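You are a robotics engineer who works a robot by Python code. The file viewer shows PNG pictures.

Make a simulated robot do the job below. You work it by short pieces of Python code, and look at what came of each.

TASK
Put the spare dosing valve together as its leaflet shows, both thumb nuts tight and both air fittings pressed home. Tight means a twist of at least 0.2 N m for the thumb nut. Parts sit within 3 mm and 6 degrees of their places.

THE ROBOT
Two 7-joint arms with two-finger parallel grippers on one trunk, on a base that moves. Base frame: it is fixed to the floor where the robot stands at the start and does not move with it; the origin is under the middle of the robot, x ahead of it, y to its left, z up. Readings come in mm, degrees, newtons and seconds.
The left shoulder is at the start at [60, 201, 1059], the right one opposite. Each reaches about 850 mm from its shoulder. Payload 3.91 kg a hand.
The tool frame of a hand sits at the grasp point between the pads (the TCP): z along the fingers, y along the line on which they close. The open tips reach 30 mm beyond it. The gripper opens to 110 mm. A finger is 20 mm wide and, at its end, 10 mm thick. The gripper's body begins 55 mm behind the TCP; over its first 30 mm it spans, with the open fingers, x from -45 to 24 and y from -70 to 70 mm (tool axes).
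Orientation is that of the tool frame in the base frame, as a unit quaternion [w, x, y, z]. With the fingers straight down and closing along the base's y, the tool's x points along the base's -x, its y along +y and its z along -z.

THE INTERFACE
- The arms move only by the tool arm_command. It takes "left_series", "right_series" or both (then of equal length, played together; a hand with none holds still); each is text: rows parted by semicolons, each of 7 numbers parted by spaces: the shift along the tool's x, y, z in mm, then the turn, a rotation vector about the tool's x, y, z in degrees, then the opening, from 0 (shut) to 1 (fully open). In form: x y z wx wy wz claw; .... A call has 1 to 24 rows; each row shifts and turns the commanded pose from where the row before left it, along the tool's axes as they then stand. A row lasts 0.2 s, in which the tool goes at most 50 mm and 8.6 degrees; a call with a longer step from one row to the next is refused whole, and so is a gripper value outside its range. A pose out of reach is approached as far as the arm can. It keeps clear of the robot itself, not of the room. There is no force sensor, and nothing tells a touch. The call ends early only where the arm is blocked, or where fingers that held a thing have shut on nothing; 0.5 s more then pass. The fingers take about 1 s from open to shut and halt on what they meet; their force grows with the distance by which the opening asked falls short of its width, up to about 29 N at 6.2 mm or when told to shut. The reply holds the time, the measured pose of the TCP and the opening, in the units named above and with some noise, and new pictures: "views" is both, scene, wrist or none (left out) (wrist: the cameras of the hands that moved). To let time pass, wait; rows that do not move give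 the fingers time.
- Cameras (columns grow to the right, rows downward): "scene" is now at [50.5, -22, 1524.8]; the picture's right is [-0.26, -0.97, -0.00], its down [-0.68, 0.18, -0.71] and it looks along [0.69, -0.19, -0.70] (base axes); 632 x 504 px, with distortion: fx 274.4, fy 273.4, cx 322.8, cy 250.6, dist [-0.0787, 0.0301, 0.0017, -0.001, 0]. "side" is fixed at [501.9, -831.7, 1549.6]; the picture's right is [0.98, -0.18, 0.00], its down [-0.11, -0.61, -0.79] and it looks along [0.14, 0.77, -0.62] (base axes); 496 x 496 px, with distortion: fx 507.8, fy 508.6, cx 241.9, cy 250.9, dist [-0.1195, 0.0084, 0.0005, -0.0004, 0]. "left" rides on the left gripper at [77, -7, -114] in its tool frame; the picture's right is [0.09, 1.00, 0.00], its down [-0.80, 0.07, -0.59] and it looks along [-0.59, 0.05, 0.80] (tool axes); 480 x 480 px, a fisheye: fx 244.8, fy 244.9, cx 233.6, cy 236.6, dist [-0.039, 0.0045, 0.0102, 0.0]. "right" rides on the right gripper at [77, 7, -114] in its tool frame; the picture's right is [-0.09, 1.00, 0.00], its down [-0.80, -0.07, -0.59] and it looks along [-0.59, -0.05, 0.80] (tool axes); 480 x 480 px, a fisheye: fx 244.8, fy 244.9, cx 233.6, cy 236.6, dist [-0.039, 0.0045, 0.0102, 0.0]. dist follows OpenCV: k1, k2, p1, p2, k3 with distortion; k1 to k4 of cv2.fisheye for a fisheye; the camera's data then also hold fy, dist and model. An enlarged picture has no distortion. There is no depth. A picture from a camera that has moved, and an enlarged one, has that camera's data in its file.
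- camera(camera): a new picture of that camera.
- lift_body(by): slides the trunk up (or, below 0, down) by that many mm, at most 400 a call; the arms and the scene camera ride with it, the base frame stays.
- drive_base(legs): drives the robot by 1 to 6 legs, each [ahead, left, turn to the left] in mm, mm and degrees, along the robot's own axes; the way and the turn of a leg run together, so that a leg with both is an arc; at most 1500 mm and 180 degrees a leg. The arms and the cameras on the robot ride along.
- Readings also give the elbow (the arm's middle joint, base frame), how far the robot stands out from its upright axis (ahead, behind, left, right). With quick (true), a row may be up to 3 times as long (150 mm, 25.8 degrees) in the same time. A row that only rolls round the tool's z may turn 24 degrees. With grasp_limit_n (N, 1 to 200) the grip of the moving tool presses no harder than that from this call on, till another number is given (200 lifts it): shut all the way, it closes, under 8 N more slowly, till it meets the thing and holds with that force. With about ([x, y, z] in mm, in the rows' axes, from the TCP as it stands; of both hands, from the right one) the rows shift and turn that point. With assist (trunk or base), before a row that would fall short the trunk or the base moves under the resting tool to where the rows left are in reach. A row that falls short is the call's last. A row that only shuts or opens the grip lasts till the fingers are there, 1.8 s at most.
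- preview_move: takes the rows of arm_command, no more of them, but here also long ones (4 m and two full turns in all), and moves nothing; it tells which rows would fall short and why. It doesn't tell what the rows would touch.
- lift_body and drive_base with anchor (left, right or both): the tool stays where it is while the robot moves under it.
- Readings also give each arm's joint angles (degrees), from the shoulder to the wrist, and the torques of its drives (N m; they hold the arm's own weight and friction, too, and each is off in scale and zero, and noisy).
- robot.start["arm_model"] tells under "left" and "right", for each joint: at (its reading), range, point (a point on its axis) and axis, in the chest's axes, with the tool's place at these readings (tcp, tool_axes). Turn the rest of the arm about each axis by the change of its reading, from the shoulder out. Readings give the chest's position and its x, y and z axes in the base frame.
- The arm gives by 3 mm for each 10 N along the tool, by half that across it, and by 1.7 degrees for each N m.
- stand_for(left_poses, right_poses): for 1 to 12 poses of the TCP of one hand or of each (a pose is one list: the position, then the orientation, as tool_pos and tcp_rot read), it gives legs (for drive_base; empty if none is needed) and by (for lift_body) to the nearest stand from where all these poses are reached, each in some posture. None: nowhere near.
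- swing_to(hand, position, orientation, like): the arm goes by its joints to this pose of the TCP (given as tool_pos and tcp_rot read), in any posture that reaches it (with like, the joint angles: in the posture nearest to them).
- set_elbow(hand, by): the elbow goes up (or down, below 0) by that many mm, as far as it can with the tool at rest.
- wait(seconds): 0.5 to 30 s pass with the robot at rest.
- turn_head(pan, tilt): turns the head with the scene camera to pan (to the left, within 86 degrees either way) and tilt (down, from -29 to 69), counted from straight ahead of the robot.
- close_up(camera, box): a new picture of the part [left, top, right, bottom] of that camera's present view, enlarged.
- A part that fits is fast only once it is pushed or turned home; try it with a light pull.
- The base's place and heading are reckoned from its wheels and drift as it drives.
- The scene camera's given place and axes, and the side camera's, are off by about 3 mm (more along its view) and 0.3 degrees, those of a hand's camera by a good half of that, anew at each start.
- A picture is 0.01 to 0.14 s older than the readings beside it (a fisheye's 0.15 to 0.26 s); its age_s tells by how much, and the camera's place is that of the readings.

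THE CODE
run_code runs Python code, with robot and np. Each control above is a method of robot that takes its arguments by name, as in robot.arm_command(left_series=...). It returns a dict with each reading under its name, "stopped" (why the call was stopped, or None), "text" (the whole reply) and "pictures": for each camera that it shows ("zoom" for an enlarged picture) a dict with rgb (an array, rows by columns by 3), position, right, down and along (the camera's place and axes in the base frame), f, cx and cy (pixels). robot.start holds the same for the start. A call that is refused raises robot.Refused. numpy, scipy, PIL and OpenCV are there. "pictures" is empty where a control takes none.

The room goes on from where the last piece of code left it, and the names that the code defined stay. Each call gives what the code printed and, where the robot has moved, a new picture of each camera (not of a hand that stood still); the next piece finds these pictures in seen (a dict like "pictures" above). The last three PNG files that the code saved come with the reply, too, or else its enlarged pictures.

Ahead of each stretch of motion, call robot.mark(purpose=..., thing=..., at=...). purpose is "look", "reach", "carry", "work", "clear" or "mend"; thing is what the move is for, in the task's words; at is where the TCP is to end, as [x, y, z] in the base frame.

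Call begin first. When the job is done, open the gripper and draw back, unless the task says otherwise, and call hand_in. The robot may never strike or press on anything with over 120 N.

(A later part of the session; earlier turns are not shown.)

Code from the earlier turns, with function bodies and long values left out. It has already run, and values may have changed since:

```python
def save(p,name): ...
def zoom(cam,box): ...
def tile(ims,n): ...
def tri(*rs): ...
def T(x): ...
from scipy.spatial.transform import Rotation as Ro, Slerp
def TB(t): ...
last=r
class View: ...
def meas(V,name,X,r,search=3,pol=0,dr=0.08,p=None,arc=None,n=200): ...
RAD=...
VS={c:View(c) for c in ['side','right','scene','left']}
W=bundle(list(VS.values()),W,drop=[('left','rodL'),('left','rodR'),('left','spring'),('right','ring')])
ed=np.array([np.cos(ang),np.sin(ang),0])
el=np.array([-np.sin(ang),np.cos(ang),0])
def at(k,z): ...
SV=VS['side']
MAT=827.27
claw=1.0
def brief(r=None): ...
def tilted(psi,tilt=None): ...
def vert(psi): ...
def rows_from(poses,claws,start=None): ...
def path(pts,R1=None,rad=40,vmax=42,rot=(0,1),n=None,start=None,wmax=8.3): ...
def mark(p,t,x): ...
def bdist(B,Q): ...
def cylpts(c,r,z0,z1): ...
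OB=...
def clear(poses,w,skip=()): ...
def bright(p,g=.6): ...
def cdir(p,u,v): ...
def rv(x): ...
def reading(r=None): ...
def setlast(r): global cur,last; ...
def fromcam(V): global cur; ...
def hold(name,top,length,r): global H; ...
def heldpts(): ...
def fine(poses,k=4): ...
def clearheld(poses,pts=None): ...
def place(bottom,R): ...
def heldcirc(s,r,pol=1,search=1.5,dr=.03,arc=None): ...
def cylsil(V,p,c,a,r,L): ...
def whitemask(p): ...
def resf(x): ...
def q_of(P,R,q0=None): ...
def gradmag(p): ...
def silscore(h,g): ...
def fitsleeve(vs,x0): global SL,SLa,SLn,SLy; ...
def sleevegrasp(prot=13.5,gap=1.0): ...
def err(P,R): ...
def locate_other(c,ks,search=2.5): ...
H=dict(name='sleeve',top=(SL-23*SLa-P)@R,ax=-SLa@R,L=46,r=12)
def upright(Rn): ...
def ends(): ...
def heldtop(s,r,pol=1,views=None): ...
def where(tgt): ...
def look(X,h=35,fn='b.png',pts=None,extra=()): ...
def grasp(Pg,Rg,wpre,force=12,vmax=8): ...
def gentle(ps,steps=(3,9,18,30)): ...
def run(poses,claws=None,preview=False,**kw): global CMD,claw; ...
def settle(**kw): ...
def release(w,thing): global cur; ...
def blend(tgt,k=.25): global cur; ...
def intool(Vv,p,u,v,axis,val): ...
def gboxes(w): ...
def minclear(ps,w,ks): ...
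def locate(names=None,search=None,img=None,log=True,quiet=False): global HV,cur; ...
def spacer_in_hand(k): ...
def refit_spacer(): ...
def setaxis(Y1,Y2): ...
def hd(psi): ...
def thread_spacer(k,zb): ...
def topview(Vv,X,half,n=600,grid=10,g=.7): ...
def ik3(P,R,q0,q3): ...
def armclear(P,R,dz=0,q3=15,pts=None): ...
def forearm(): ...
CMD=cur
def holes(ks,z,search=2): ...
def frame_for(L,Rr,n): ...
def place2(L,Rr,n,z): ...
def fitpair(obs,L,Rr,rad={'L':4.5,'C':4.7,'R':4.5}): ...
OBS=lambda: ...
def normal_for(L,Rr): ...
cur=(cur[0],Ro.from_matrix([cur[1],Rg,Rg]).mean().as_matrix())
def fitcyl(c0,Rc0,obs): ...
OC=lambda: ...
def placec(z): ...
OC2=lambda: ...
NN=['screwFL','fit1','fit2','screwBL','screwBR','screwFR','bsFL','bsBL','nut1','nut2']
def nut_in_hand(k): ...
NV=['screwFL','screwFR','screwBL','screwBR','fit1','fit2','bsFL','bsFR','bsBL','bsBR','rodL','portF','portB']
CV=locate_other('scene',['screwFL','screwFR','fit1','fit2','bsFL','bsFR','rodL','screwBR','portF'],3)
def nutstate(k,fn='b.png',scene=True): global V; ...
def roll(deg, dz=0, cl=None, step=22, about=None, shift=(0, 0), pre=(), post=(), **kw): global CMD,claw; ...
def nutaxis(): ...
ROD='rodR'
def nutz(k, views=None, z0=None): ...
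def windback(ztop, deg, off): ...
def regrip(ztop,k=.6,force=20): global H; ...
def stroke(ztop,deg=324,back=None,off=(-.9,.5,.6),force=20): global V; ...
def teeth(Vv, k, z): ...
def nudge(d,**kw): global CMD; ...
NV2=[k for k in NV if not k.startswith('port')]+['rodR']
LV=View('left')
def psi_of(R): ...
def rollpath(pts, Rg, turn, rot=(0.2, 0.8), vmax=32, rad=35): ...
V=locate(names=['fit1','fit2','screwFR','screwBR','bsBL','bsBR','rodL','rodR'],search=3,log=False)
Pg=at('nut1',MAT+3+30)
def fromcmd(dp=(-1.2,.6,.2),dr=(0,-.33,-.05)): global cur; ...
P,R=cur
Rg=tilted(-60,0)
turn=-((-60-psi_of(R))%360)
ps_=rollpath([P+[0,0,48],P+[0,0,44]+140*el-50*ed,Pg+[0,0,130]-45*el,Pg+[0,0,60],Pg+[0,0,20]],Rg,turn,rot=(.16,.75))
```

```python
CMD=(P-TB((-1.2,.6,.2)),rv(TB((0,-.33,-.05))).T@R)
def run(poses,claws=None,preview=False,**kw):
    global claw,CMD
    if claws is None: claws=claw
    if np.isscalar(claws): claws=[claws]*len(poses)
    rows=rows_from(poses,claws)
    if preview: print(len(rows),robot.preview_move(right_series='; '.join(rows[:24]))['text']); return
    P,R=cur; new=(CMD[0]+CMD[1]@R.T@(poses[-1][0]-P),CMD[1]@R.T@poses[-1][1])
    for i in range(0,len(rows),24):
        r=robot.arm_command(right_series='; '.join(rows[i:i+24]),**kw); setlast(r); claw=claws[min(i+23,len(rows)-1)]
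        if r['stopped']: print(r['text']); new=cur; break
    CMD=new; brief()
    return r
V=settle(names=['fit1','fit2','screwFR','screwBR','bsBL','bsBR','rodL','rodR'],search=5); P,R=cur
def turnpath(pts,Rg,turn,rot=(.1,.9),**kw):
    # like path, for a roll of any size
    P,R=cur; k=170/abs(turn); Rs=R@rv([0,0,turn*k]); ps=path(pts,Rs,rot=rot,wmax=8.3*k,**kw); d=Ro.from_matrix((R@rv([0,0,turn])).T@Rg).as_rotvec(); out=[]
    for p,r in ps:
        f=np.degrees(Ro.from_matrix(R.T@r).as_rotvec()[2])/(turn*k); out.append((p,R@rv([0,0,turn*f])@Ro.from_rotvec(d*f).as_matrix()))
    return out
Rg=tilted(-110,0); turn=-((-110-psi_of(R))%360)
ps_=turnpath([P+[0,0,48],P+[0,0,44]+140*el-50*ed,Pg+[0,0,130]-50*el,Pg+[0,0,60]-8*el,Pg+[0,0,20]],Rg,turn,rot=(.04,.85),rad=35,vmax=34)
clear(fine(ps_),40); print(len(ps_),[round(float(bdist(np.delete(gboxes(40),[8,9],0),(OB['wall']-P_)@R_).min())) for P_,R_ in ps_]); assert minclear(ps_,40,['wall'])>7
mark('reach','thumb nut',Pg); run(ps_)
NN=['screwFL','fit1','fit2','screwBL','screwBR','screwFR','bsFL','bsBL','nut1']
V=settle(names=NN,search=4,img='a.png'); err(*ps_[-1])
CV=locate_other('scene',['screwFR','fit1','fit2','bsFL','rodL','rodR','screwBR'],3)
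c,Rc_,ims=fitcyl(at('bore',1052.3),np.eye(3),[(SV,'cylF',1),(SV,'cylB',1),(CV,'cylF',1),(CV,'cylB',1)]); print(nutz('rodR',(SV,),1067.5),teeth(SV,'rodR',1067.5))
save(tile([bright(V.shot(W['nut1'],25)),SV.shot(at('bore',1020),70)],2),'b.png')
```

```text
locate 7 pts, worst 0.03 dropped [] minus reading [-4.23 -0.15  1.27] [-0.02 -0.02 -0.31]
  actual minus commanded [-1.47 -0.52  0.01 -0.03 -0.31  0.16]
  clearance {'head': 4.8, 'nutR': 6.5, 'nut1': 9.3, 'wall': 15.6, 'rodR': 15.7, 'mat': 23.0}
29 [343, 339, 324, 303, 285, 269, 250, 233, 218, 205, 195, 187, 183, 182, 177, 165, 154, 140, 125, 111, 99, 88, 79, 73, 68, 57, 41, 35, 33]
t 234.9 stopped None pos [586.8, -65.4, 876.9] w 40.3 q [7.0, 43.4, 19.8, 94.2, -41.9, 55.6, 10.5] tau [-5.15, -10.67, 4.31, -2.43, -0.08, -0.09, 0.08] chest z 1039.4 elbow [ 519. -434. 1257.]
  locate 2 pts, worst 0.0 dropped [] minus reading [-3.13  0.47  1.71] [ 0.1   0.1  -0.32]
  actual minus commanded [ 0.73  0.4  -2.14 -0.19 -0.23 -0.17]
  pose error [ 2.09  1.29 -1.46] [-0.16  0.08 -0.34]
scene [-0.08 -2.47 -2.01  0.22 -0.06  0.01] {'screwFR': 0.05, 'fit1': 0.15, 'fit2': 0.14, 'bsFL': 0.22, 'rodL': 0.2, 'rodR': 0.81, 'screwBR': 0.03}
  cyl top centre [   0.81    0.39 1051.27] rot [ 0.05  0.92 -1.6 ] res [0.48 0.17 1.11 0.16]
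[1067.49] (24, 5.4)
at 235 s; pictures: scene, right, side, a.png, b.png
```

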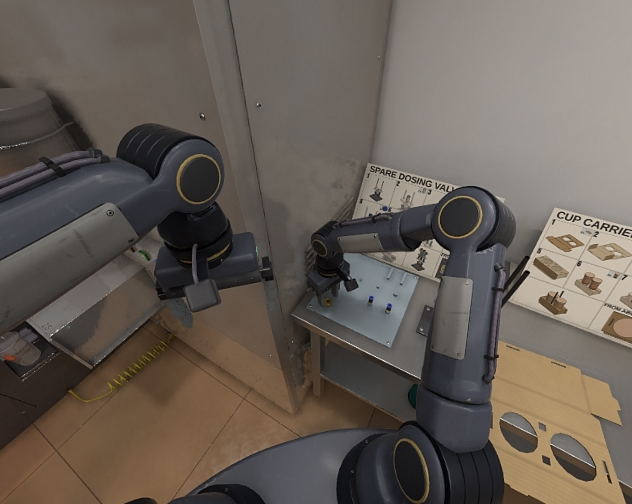

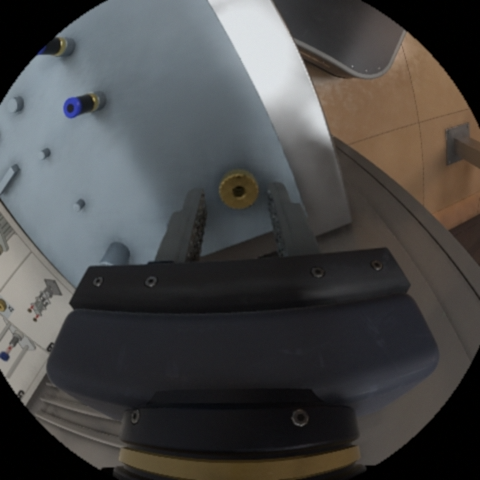

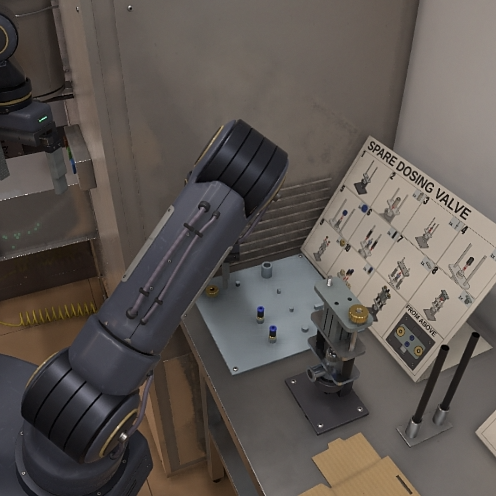

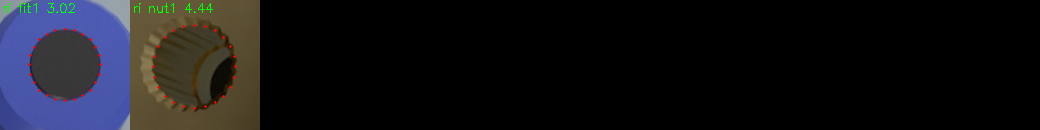

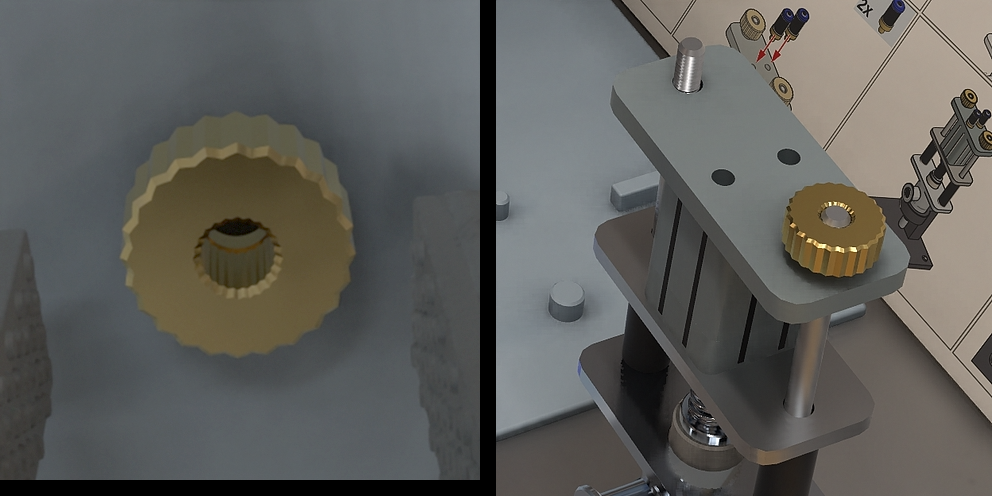

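```python
blend(ps_[-1][0],.3); grasp(Pg+[0,0,.4],Rg,34,force=20)
V=settle(names=['fit1','fit2','nut1'],search=2.5); err(Pg,Rg)
ims=nut_in_hand('nut1'); assert 25<last['right_grip_width']<27
Rv=upright(tilted(6,0)); Pv=place(W['rodL']+[0,0,3.5],Rv); P=cur[0]; Pf=Pv+TB([1.2,-.5,-.5])
ps_=gentle(path([P+[0,0,100]-22*el,Pf+130*el-30*ed+[0,0,25],Pf+[0,0,24],Pf],Rv,rad=45,vmax=34,rot=(.18,.85)),(4,14))
clear(fine(ps_),27); clearheld(ps_); print(len(ps_),[round(float(bdist(np.delete(gboxes(27),[8,9],0),(OB['wall']-P_)@R_).min())) for P_,R_ in ps_]); assert minclear(ps_,27,['wall'])>10
mark('carry','thumb nut',Pv-[0,0,15]); run(ps_)
NV=['screwFL','screwFR','screwBL','screwBR','fit1','fit2','bsBL','bsBR','rodR']; ROD='rodL'
CV=locate_other('scene',['screwFL','screwFR','fit1','fit2','bsFL','bsFR','screwBR'],3)
e=nutstate('rodL'); d,ims=heldtop(.92,4.25,pol=0,views=(HV,CV))
```

```text
clearance {'nut1': 2.4, 'mat': 3.4, 'wall': 14.0, 'peg1': 26.7, 'fit1': 79.5, 'ncup': 81.8}
t 238.1 stopped None pos [586.0, -66.6, 860.2] w 26.3 q [7.4, 44.8, 18.9, 95.4, -43.1, 52.6, 10.9] tau [-5.46, -10.53, 4.25, -2.52, -0.07, -0.01, 0.04] chest z 1039.4 elbow [ 519. -430. 1254.]
  locate 2 pts, worst 0.0 dropped [] minus reading [-4.11 -0.46  1.45] [-0.06  0.1  -0.02]
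  actual minus commanded [ 0.13 -0.37 -1.16  0.05  0.04  0.04]
  pose error [-0.05 -0.33  1.38] [0.24 0.27 0.21]
[ 0.05  0.1  -0.18] 4.254609252241958
[0.18 0.4  0.47] 12.535506367507379
{'name': 'nut1', 'top': array([-0.55, -0.06, 18.38]), 'ax': array([-0.  ,  0.01, -1.  ]), 'L': 16, 'r': 13}
  clearance {'mat': 5.2, 'rodL': 11.4, 'wall': 16.8, 'head': 23.3, 'peg1': 30.6, 'nutR': 38.8}
  load clearance {'rodL': 8.3, 'head': 19.0, 'peg1': 42.7, 'nutR': 49.6, 'rodR': 58.8}
22 [33, 33, 40, 47, 58, 67, 80, 90, 101, 113, 121, 129, 137, 148, 163, 181, 203, 226, 246, 278, 296, 296]
t 243.6 stopped None pos [728.3, -319.3, 1105.8] w 26.3 q [51.5, 3.0, 33.5, 88.8, -21.6, 82.3, -158.0] tau [-2.71, -7.54, 2.34, -4.36, -0.03, -0.01, 0.02] chest z 1039.1 elbow [ 372. -602. 1349.]
scene [ 0.23 -0.22  0.14  0.01  0.02  0.02] {'screwFL': 0.02, 'screwFR': 0.04, 'fit1': 0.04, 'fit2': 0.02, 'bsFL': 0.03, 'bsFR': 0.03, 'screwBR': 0.02}
  locate 7 pts, worst 0.04 dropped ['screwFR'] minus reading [-3.48  0.19  1.06] [-0.08  0.07 -0.14]
  actual minus commanded [-1.65 -0.57 -0.11 -0.18 -0.54 -0.14]
  bottom minus target [-0.56 -0.7   4.32] lean deg [-0.58  0.23]
  nut shift in tool [0.21 0.03 0.  ] w 26.3 tau [-2.89, -7.09, 2.69, -4.51, -0.11, -0.04, 0.05] q7 -157.9
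  held circle: stereo minus model [ 0.45 -0.04  0.44] [0.05, 0.05]
at 244 s; pictures: scene, right, side, b.png
```

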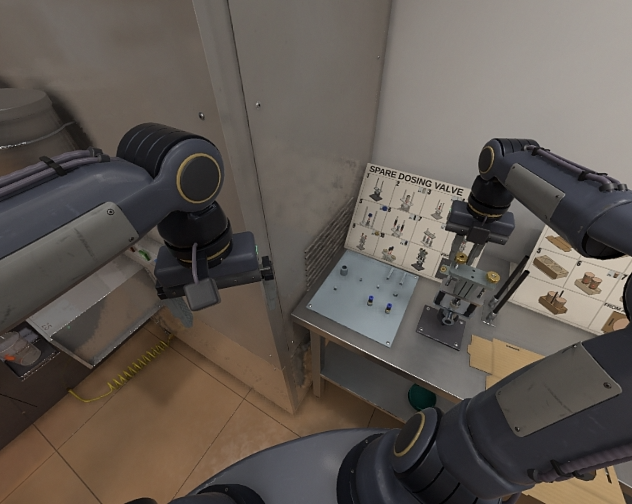

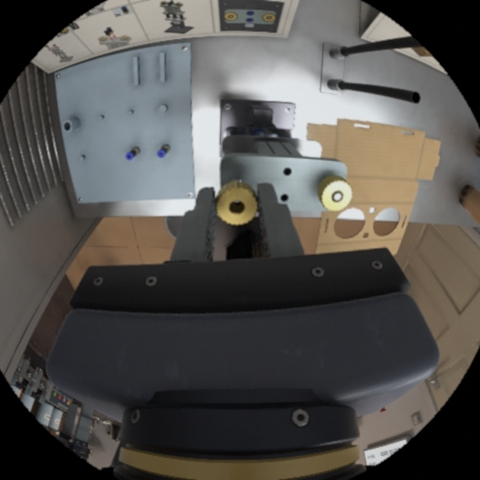

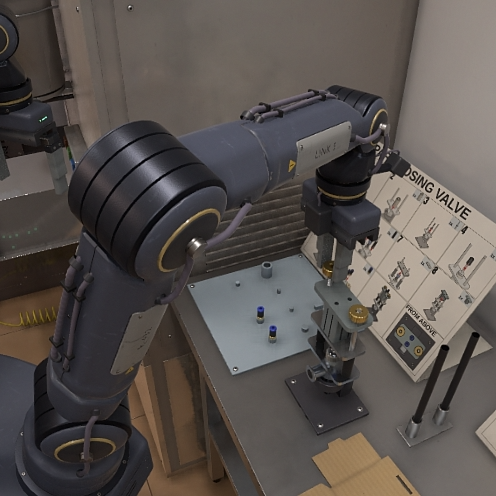

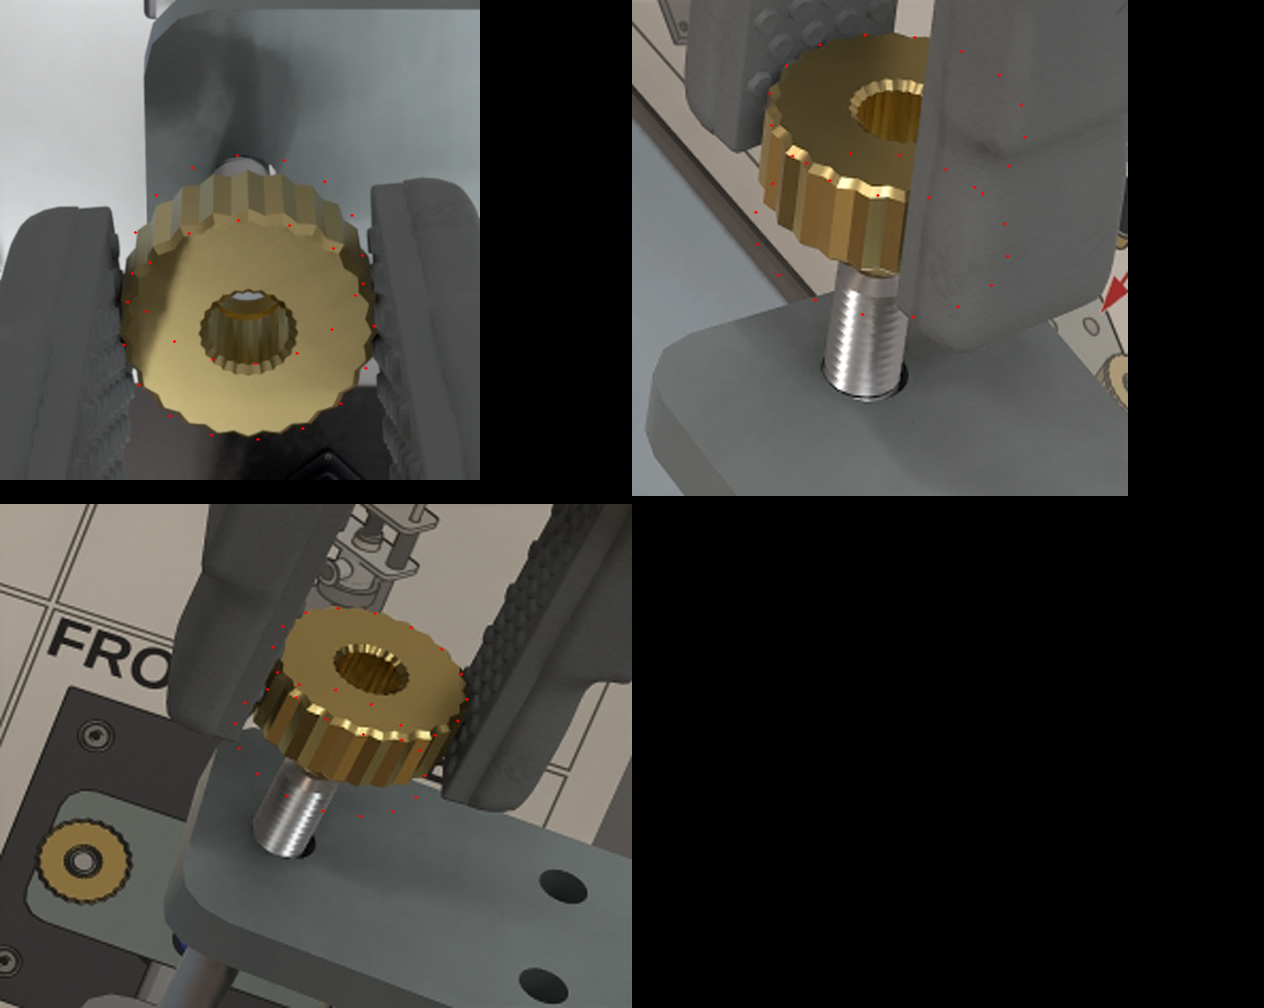

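```python
H['top']=H['top']+d@cur[1]; H['ax']=np.array([0,0,-1.]); Rv=tilted(10,0)
Pv=place(W['rodL']+[0,0,1.8],Rv); blend(Pv,.3); P1=place(W['rodL']-[0,0,13.7],Rv)
run([(Pv,Rv)]+path([P1],Rv,vmax=3.2,start=(Pv,Rv))); e=nutstate('rodL')
assert -11.9<e[2]<-10.3
mark('work','thumb nut',place(at('rodL',1052.1),Rv))
roll(322,dz=.5,about=(nutaxis()+H['top'])/2,step=20); e=nutstate('rodL'); print(nutz(ROD,(HV,SV),1071.7))
```

```text
t 245.8 stopped None pos [729.8, -317.6, 1089.3] w 26.3 q [51.7, 4.3, 33.0, 90.2, -21.5, 80.3, -162.1] tau [-3.22, -5.88, 2.74, -3.53, -0.03, -0.78, 0.1] chest z 1038.8 elbow [ 383. -604. 1347.]
  locate 7 pts, worst 0.07 dropped ['screwFR'] minus reading [-4.53 -0.72  1.62] [ 0.    0.11 -0.1 ]
  actual minus commanded [-0.98 -0.43  2.41 -0.29 -0.2  -0.1 ]
  bottom minus target [  0.16  -0.02 -11.18] lean deg [0.34 0.11]
  nut shift in tool [-0.2  0.   0. ] w 26.3 tau [-2.89, -5.99, 2.62, -3.85, 0.04, -0.75, 0.05] q7 -162.1
t 250.2 stopped None pos [728.9, -318.1, 1089.0] w 26.3 q [44.8, 3.7, 25.0, 90.7, -20.5, 79.4, 158.9] tau [-2.99, -6.3, 1.7, -4.18, -0.03, -0.16, 0.05] chest z 1039.2 elbow [ 378. -601. 1352.]
  locate 6 pts, worst 0.02 dropped [] minus reading [-3.82 -0.3   0.62] [-0.12  0.01 -0.11]
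  actual minus commanded [-1.2  -0.54  1.61  0.02 -0.42 -0.03]
  bottom minus target [  0.05   0.13 -12.48] lean deg [ 0.12 -0.2 ]
  nut shift in tool [-0.27 -0.13  0.  ] w 26.3 tau [-2.68, -6.57, 1.68, -3.99, -0.19, -0.17, 0.04] q7 158.9
[1071.97, 1071.82]
at 251 s; pictures: scene, right, side, b.png
```

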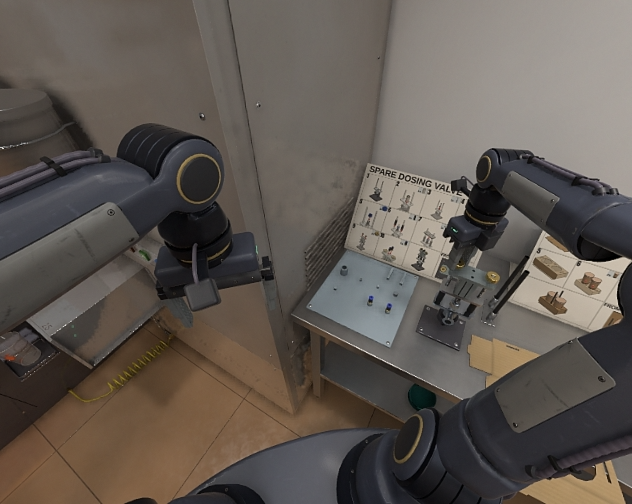

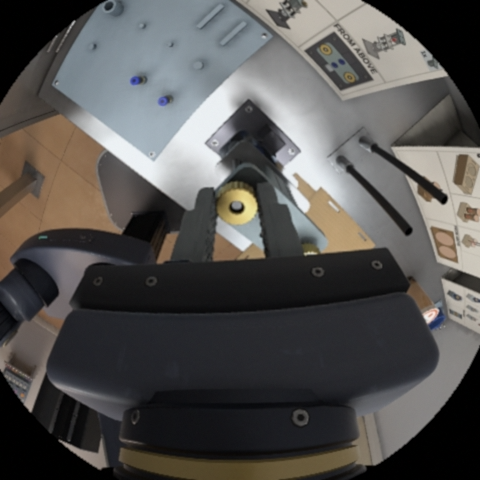

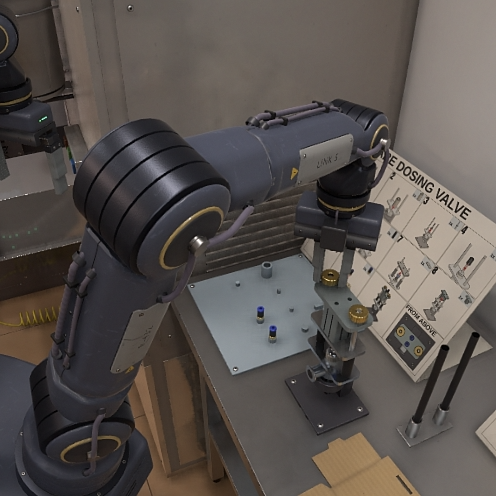

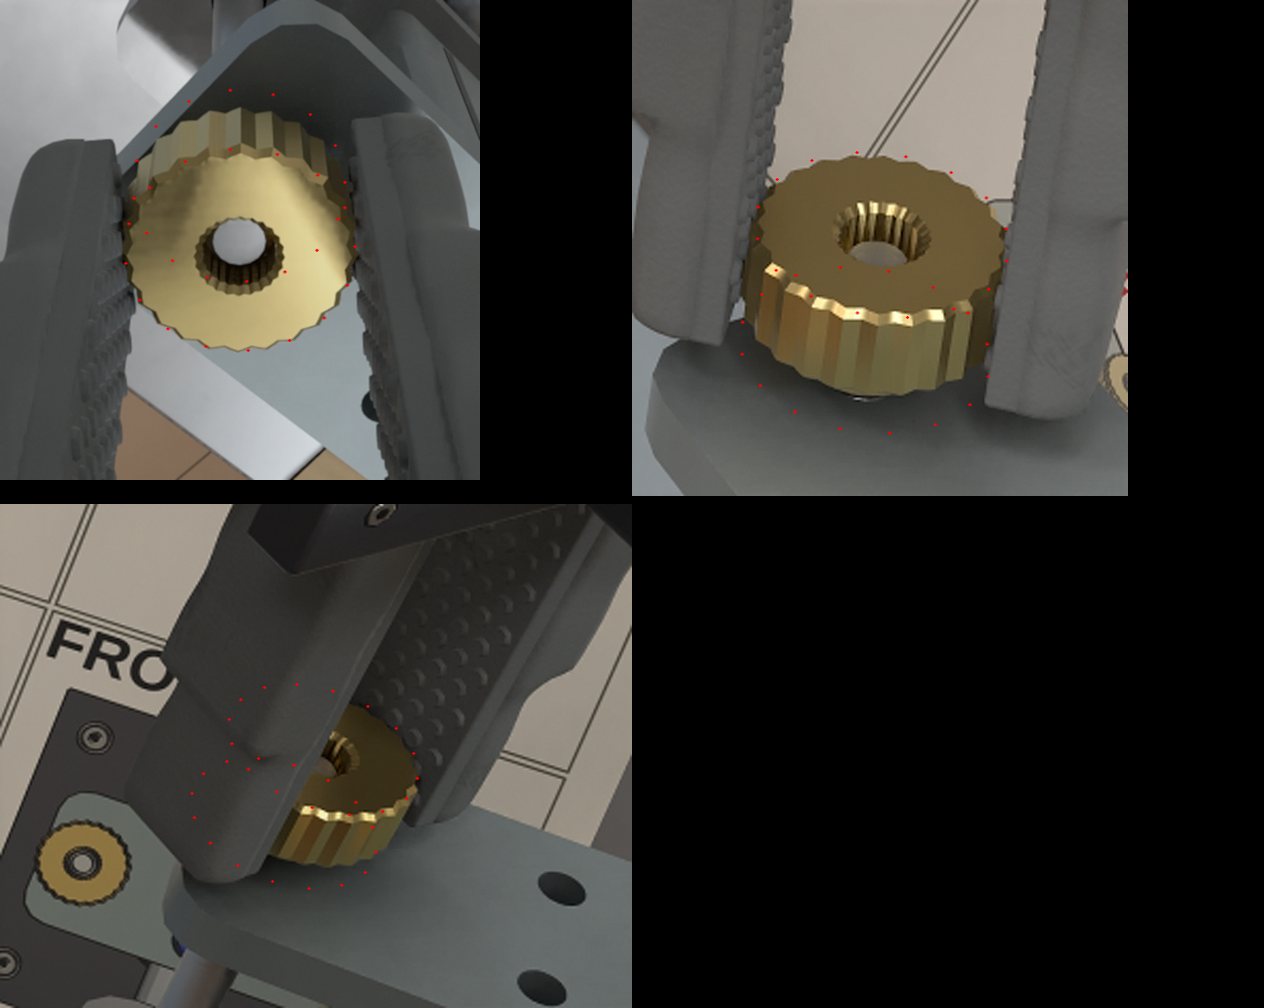

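```python
OFFL=(-1.2,-.5,-.6)
z=stroke(1071.8,off=OFFL,force=200); assert abs(z[1]-1070.7)<.4
z=stroke(z[1],off=OFFL,force=200)
```

```text
t 254.8 stopped None pos [730.2, -319.1, 1088.6] w 33.1 q [47.3, 4.1, 28.1, 90.5, -21.1, 79.8, -162.6] tau [-2.72, -7.08, 2.15, -4.18, 0.01, -0.04, 0.06] chest z 1039.5 elbow [ 380. -601. 1348.]
  actual minus commanded [-0.48  0.29 -0.04 -0.26 -0.25 -0.06]
  axis off [0.6  0.76 0.56]
t 255.9 stopped None pos [730.6, -319.5, 1088.4] w 25.8 q [47.3, 4.1, 28.1, 90.5, -21.1, 79.9, -162.3] tau [-3.53, -7.47, 3.33, -3.51, 0.21, 0.29, 0.09] chest z 1039.5 elbow [ 380. -601. 1348.]
  nut in tool [-1.17  0.25 17.71]
t 259.4 stopped None pos [730.2, -317.8, 1086.5] w 25.6 q [30.1, 3.4, 9.6, 91.0, -19.7, 78.7, 160.4] tau [-2.91, -5.98, 2.13, -3.17, 0.43, 0.51, 0.07] chest z 1039.6 elbow [ 375. -592. 1351.]
  locate 7 pts, worst 0.03 dropped [] minus reading [-4.68  0.3   1.88] [-0.17  0.03 -0.23]
  actual minus commanded [ 0.28  0.14  0.1  -0.18 -0.7  -0.06]
  bottom minus target [  0.16  -0.2  -13.48] lean deg [-0.38 -0.28]
  nut shift in tool [ 0.01 -0.26 -0.  ] w 25.6 tau [-3.01, -6.02, 2.57, -3.15, 0.32, 0.29, 0.06] q7 160.5
nut top [1070.92, 1070.69]
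t 264.0 stopped None pos [731.6, -316.8, 1087.0] w 32.7 q [35.0, 3.7, 14.9, 90.9, -20.1, 78.9, -162.8] tau [-2.87, -6.4, 2.22, -4.49, -0.18, -0.02, 0.06] chest z 1039.5 elbow [ 376. -593. 1351.]
  actual minus commanded [ 0.11  0.78 -0.29 -0.26 -0.31  0.14]
  axis off [1.22 1.25 0.31]
t 265.1 stopped None pos [730.7, -318.5, 1085.9] w 25.5 q [35.1, 3.8, 14.7, 90.9, -20.1, 79.0, -163.0] tau [-3.13, -6.94, 2.75, -4.31, 0.01, -0.08, 0.06] chest z 1039.5 elbow [ 378. -594. 1355.]
  nut in tool [-0.96  0.34 16.53]
t 268.6 stopped None pos [729.9, -318.0, 1084.9] w 25.6 q [21.5, 3.4, 0.2, 91.4, -18.9, 78.1, 160.3] tau [-3.46, -6.28, 2.7, -3.7, 0.1, 0.53, 0.06] chest z 1039.5 elbow [ 372. -585. 1352.]
  locate 7 pts, worst 0.03 dropped [] minus reading [-4.54  0.08  1.19] [-0.18 -0.03 -0.23]
  actual minus commanded [ 0.45  0.22 -1.08  0.01 -0.58 -0.23]
  bottom minus target [  0.09  -0.37 -14.6 ] lean deg [-0.21 -0.39]
  nut shift in tool [ 0.18 -0.38  0.  ] w 25.6 tau [-2.99, -6.21, 2.47, -3.97, 0.32, 0.58, 0.01] q7 160.4
nut top [1069.8, 1069.56]
at 269 s; pictures: scene, right, side, b.png
```

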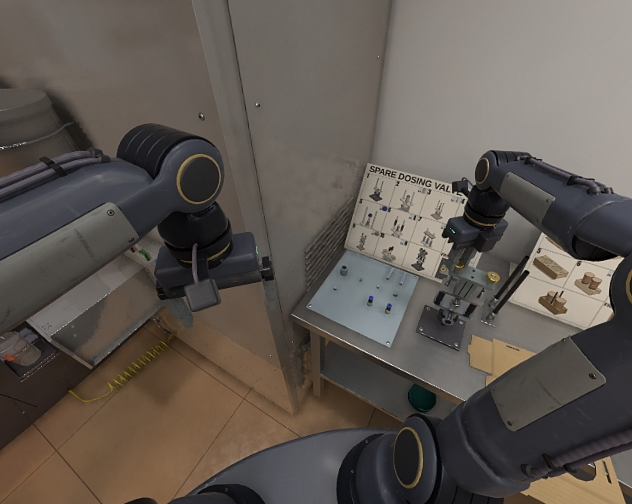

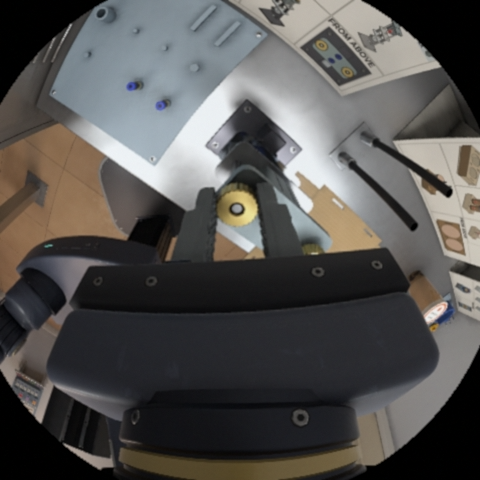

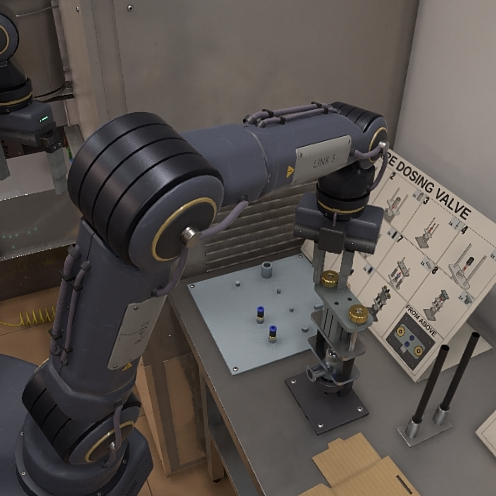

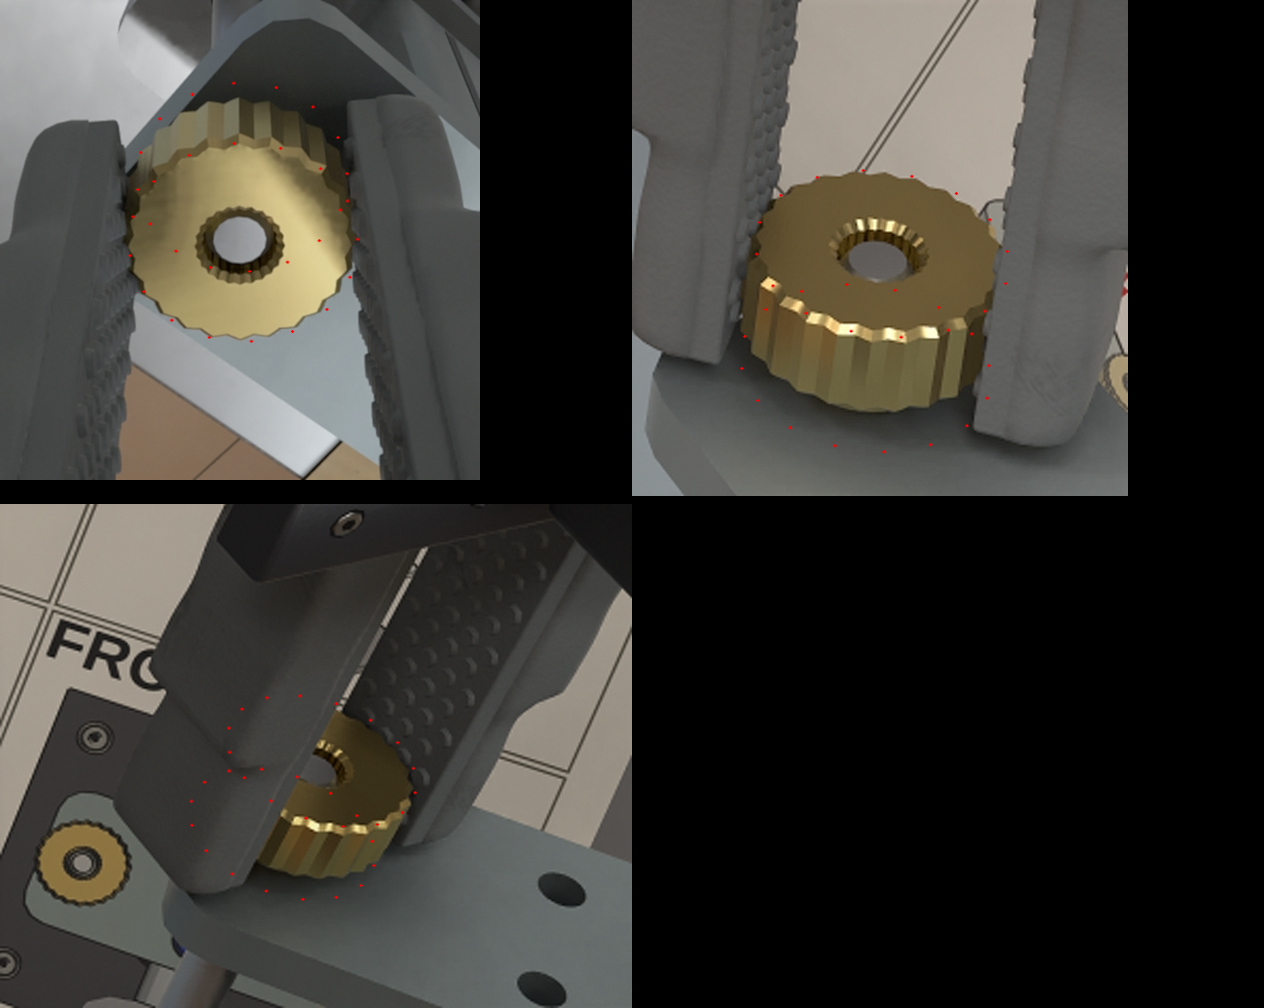

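```python
import inspect
mark('work','thumb nut',at('rodL',1085.5))
z=stroke(1069.56,deg=154,off=(-0.1,0.5,-0.8),force=200)
ZN=np.mean(z); print(teeth(SV,ROD,ZN), last['right_joint torques'])
```

```text
t 273.2 stopped None pos [728.8, -318.7, 1086.2] w 33.6 q [27.5, 3.5, 6.6, 91.1, -19.4, 78.8, -163.0] tau [-3.23, -6.37, 2.49, -4.47, -0.14, 0.02, 0.08] chest z 1039.5 elbow [ 378. -593. 1352.]
  actual minus commanded [-0.5   0.88 -0.27 -0.17 -0.22  0.19]
  axis off [-0.52  0.39  0.53]
t 274.5 stopped None pos [728.5, -318.1, 1085.5] w 25.3 q [27.5, 3.5, 6.6, 91.0, -19.3, 78.9, -163.1] tau [-2.78, -6.77, 1.99, -4.01, -0.19, 0.29, 0.09] chest z 1039.5 elbow [ 378. -593. 1352.]
  nut in tool [-0.03 -0.03 17.67]
t 276.3 stopped None pos [728.3, -318.3, 1085.0] w 25.3 q [21.5, 3.4, 0.1, 91.3, -18.9, 78.3, -9.4] tau [-2.62, -6.47, 1.36, -4.7, -0.21, -0.2, 0.11] chest z 1039.5 elbow [ 373. -593. 1355.]
  locate 6 pts, worst 0.23 dropped ['screwBR', 'bsBL'] minus reading [-2.87 -0.57  0.71] [ 0.2   0.21 -0.26]
  actual minus commanded [ 0.09  0.44 -1.12  0.16 -0.42  0.04]
  bottom minus target [  0.36  -0.1  -16.12] lean deg [ 0.46 -0.15]
  nut shift in tool [0.02 0.02 0.  ] w 25.3 tau [-2.49, -6.14, 1.78, -4.99, -0.29, -0.15, 0.02] q7 -9.4
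nut top [1068.58, 1069.11]
(24, 4.1) [-2.49, -6.14, 1.78, -4.99, -0.29, -0.15, 0.02]
at 277 s; pictures: scene, right, side, b.png
```

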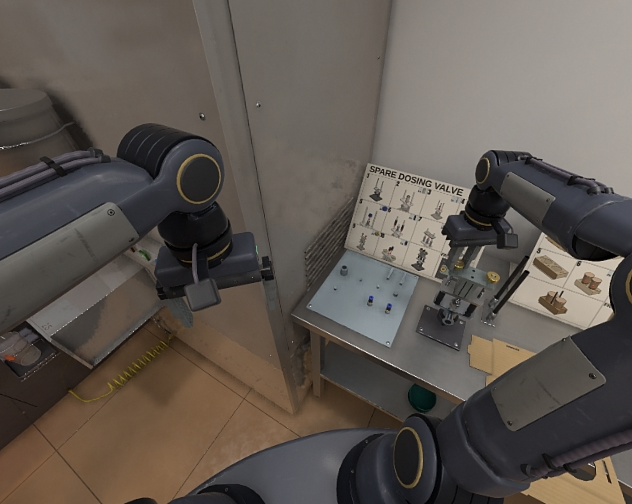

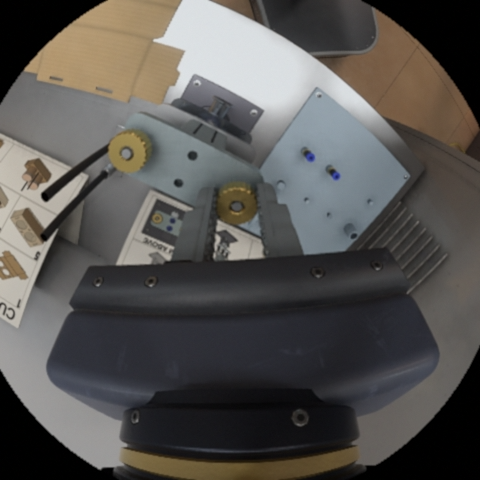

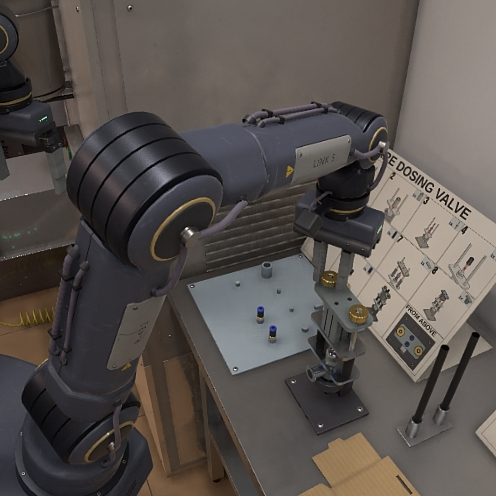

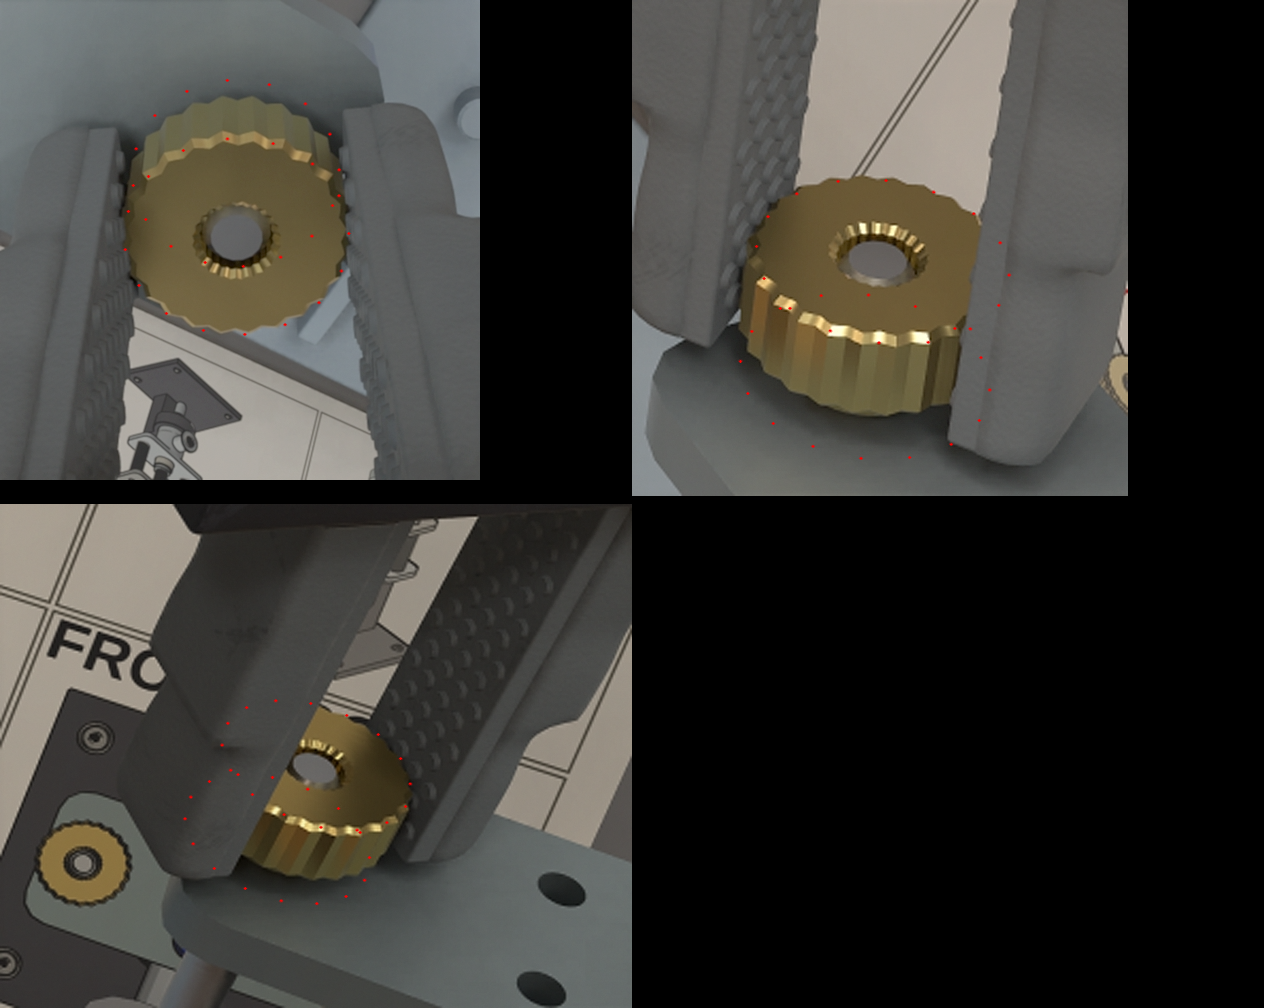

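```python
ZN=1069.0
ab=nutaxis(); print(ab)
def steps(n,d=20,lim=.33):
    for i in range(n):
        if last['right_joint angles'][6]+d>163: print('wrist end'); break
        r=roll(d,dz=d/360*1.25*.5,about=ab)
        tq=r['right_joint torques'][6]; print('   tau7',tq,'teeth',teeth(SV,ROD,ZN))
        if tq>lim or r['stopped']: break
steps(8,20,.22)
```

```text
[ 0.3   0.34 22.67]
t 277.3 stopped None pos [729.9, -319.0, 1085.4] w 25.3 q [20.8, 3.4, -0.7, 91.3, -18.8, 78.2, 10.5] tau [-2.54, -5.74, 1.19, -4.3, -0.16, -0.13, 0.07] chest z 1039.6 elbow [ 376. -590. 1357.]
   tau7 0.07 teeth (24, 8.6)
t 278.0 stopped None pos [729.8, -319.0, 1085.4] w 25.3 q [20.0, 3.3, -1.5, 91.4, -18.7, 78.1, 30.6] tau [-2.39, -5.91, 0.44, -3.27, -0.31, 0.29, 0.09] chest z 1039.5 elbow [ 376. -590. 1357.]
   tau7 0.09 teeth (24, 13.7)
t 278.6 stopped None pos [729.8, -319.0, 1085.3] w 25.3 q [19.3, 3.2, -2.2, 91.5, -18.8, 78.0, 50.3] tau [-2.36, -6.25, 1.05, -4.01, -0.24, 0.47, 0.13] chest z 1039.5 elbow [ 372. -588. 1353.]
   tau7 0.13 teeth (25, 2.4)
t 279.3 stopped None pos [729.8, -318.9, 1085.2] w 25.3 q [18.6, 3.3, -3.0, 91.4, -18.6, 78.1, 70.6] tau [-2.27, -6.61, 0.62, -3.72, -0.41, 0.44, 0.11] chest z 1039.5 elbow [ 373. -591. 1355.]
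   tau7 0.11 teeth (24, 11.1)
t 279.9 stopped None pos [729.8, -318.9, 1085.2] w 25.3 q [17.8, 3.2, -3.8, 91.5, -18.6, 78.0, 90.3] tau [-2.31, -6.34, 0.78, -3.97, -0.31, 0.54, 0.14] chest z 1039.5 elbow [ 373. -592. 1353.]
   tau7 0.14 teeth (25, 0.1)
t 280.8 stopped None pos [729.9, -318.8, 1085.1] w 25.3 q [17.1, 3.3, -4.5, 91.4, -18.6, 78.1, 110.6] tau [-2.2, -6.13, 0.77, -4.09, -0.24, 0.59, 0.13] chest z 1039.5 elbow [ 374. -590. 1357.]
   tau7 0.13 teeth (25, 5.6)
t 281.3 stopped None pos [729.9, -318.8, 1085.0] w 25.3 q [16.3, 3.2, -5.2, 91.6, -18.7, 78.0, 130.5] tau [-2.73, -6.38, 1.43, -3.48, -0.05, 0.43, 0.12] chest z 1039.5 elbow [ 375. -590. 1354.]
   tau7 0.12 teeth (26, 11.8)
t 281.9 stopped None pos [729.9, -318.7, 1085.0] w 25.3 q [15.5, 3.4, -6.0, 91.4, -18.8, 78.2, 150.4] tau [-3.0, -6.03, 1.92, -3.64, 0.15, 0.46, 0.12] chest z 1039.5 elbow [ 374. -588. 1358.]
   tau7 0.12 teeth (25, 12.8)
at 282 s; pictures: scene, right, side, 1863_zoom.png, 1865_zoom.png, 1867_zoom.png
```

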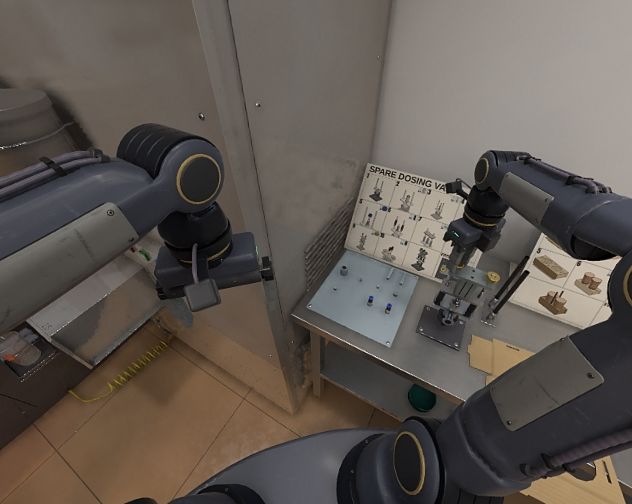

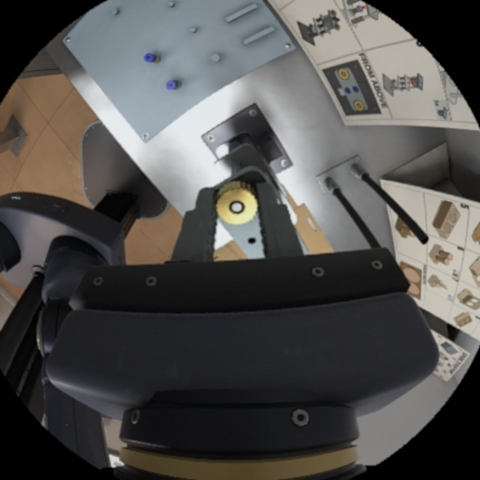

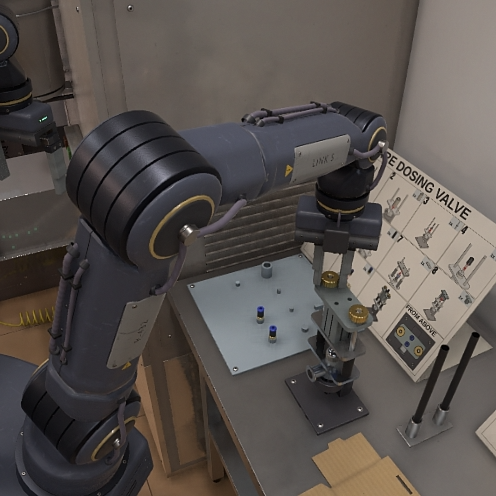

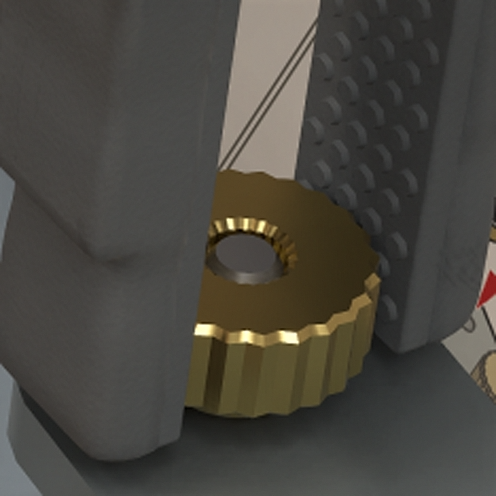

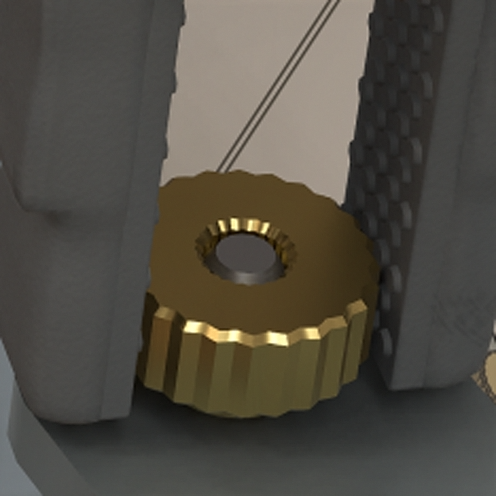

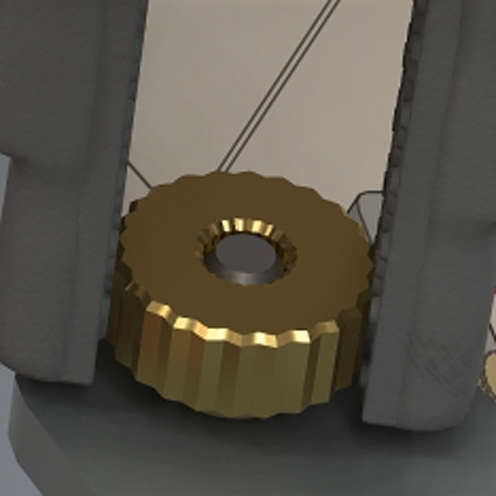

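```python
V=settle(names=NV,search=3)
print('L',nutz('rodL',(HV,SV),1068.5),'R',nutz('rodR',(SV,),1067.5), teeth(SV,'rodR',1067.5))
ims=[SV.shot(at('rodL',1058),22)['rgb'],SV.shot(at('rodR',1058),22)['rgb'],SV.shot(at('bore',1010),60)['rgb'],CV.shot(at('bore',1010),70)['rgb']]
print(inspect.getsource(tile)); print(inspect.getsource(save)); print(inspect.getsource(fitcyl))
save(tile(ims),'b.png')
```

```text
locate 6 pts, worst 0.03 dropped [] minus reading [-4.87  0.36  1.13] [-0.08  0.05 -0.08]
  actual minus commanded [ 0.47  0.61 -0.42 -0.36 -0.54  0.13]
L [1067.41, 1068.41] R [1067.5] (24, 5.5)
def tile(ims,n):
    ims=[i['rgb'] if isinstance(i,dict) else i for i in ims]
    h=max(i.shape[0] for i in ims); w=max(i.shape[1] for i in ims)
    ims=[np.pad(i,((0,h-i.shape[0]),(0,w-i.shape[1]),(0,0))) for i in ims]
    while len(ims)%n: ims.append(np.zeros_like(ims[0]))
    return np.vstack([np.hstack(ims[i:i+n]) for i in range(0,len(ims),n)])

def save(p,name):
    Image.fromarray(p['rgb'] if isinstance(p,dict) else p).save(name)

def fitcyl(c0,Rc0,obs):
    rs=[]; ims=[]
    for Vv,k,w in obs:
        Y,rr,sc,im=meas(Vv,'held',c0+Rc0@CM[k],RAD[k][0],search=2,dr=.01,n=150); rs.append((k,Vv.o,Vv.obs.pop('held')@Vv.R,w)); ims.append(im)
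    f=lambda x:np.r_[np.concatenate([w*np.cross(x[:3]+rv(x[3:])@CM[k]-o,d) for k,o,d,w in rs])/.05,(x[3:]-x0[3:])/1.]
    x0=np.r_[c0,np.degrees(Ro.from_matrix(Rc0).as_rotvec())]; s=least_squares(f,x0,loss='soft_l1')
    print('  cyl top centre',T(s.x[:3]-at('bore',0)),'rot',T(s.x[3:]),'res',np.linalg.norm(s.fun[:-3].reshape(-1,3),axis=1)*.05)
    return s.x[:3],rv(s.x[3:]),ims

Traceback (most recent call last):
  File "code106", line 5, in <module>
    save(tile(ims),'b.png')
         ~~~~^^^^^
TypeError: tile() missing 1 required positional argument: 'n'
at 282 s; pictures: scene, side, 1882_zoom.png, 1883_zoom.png, 1884_zoom.png
```

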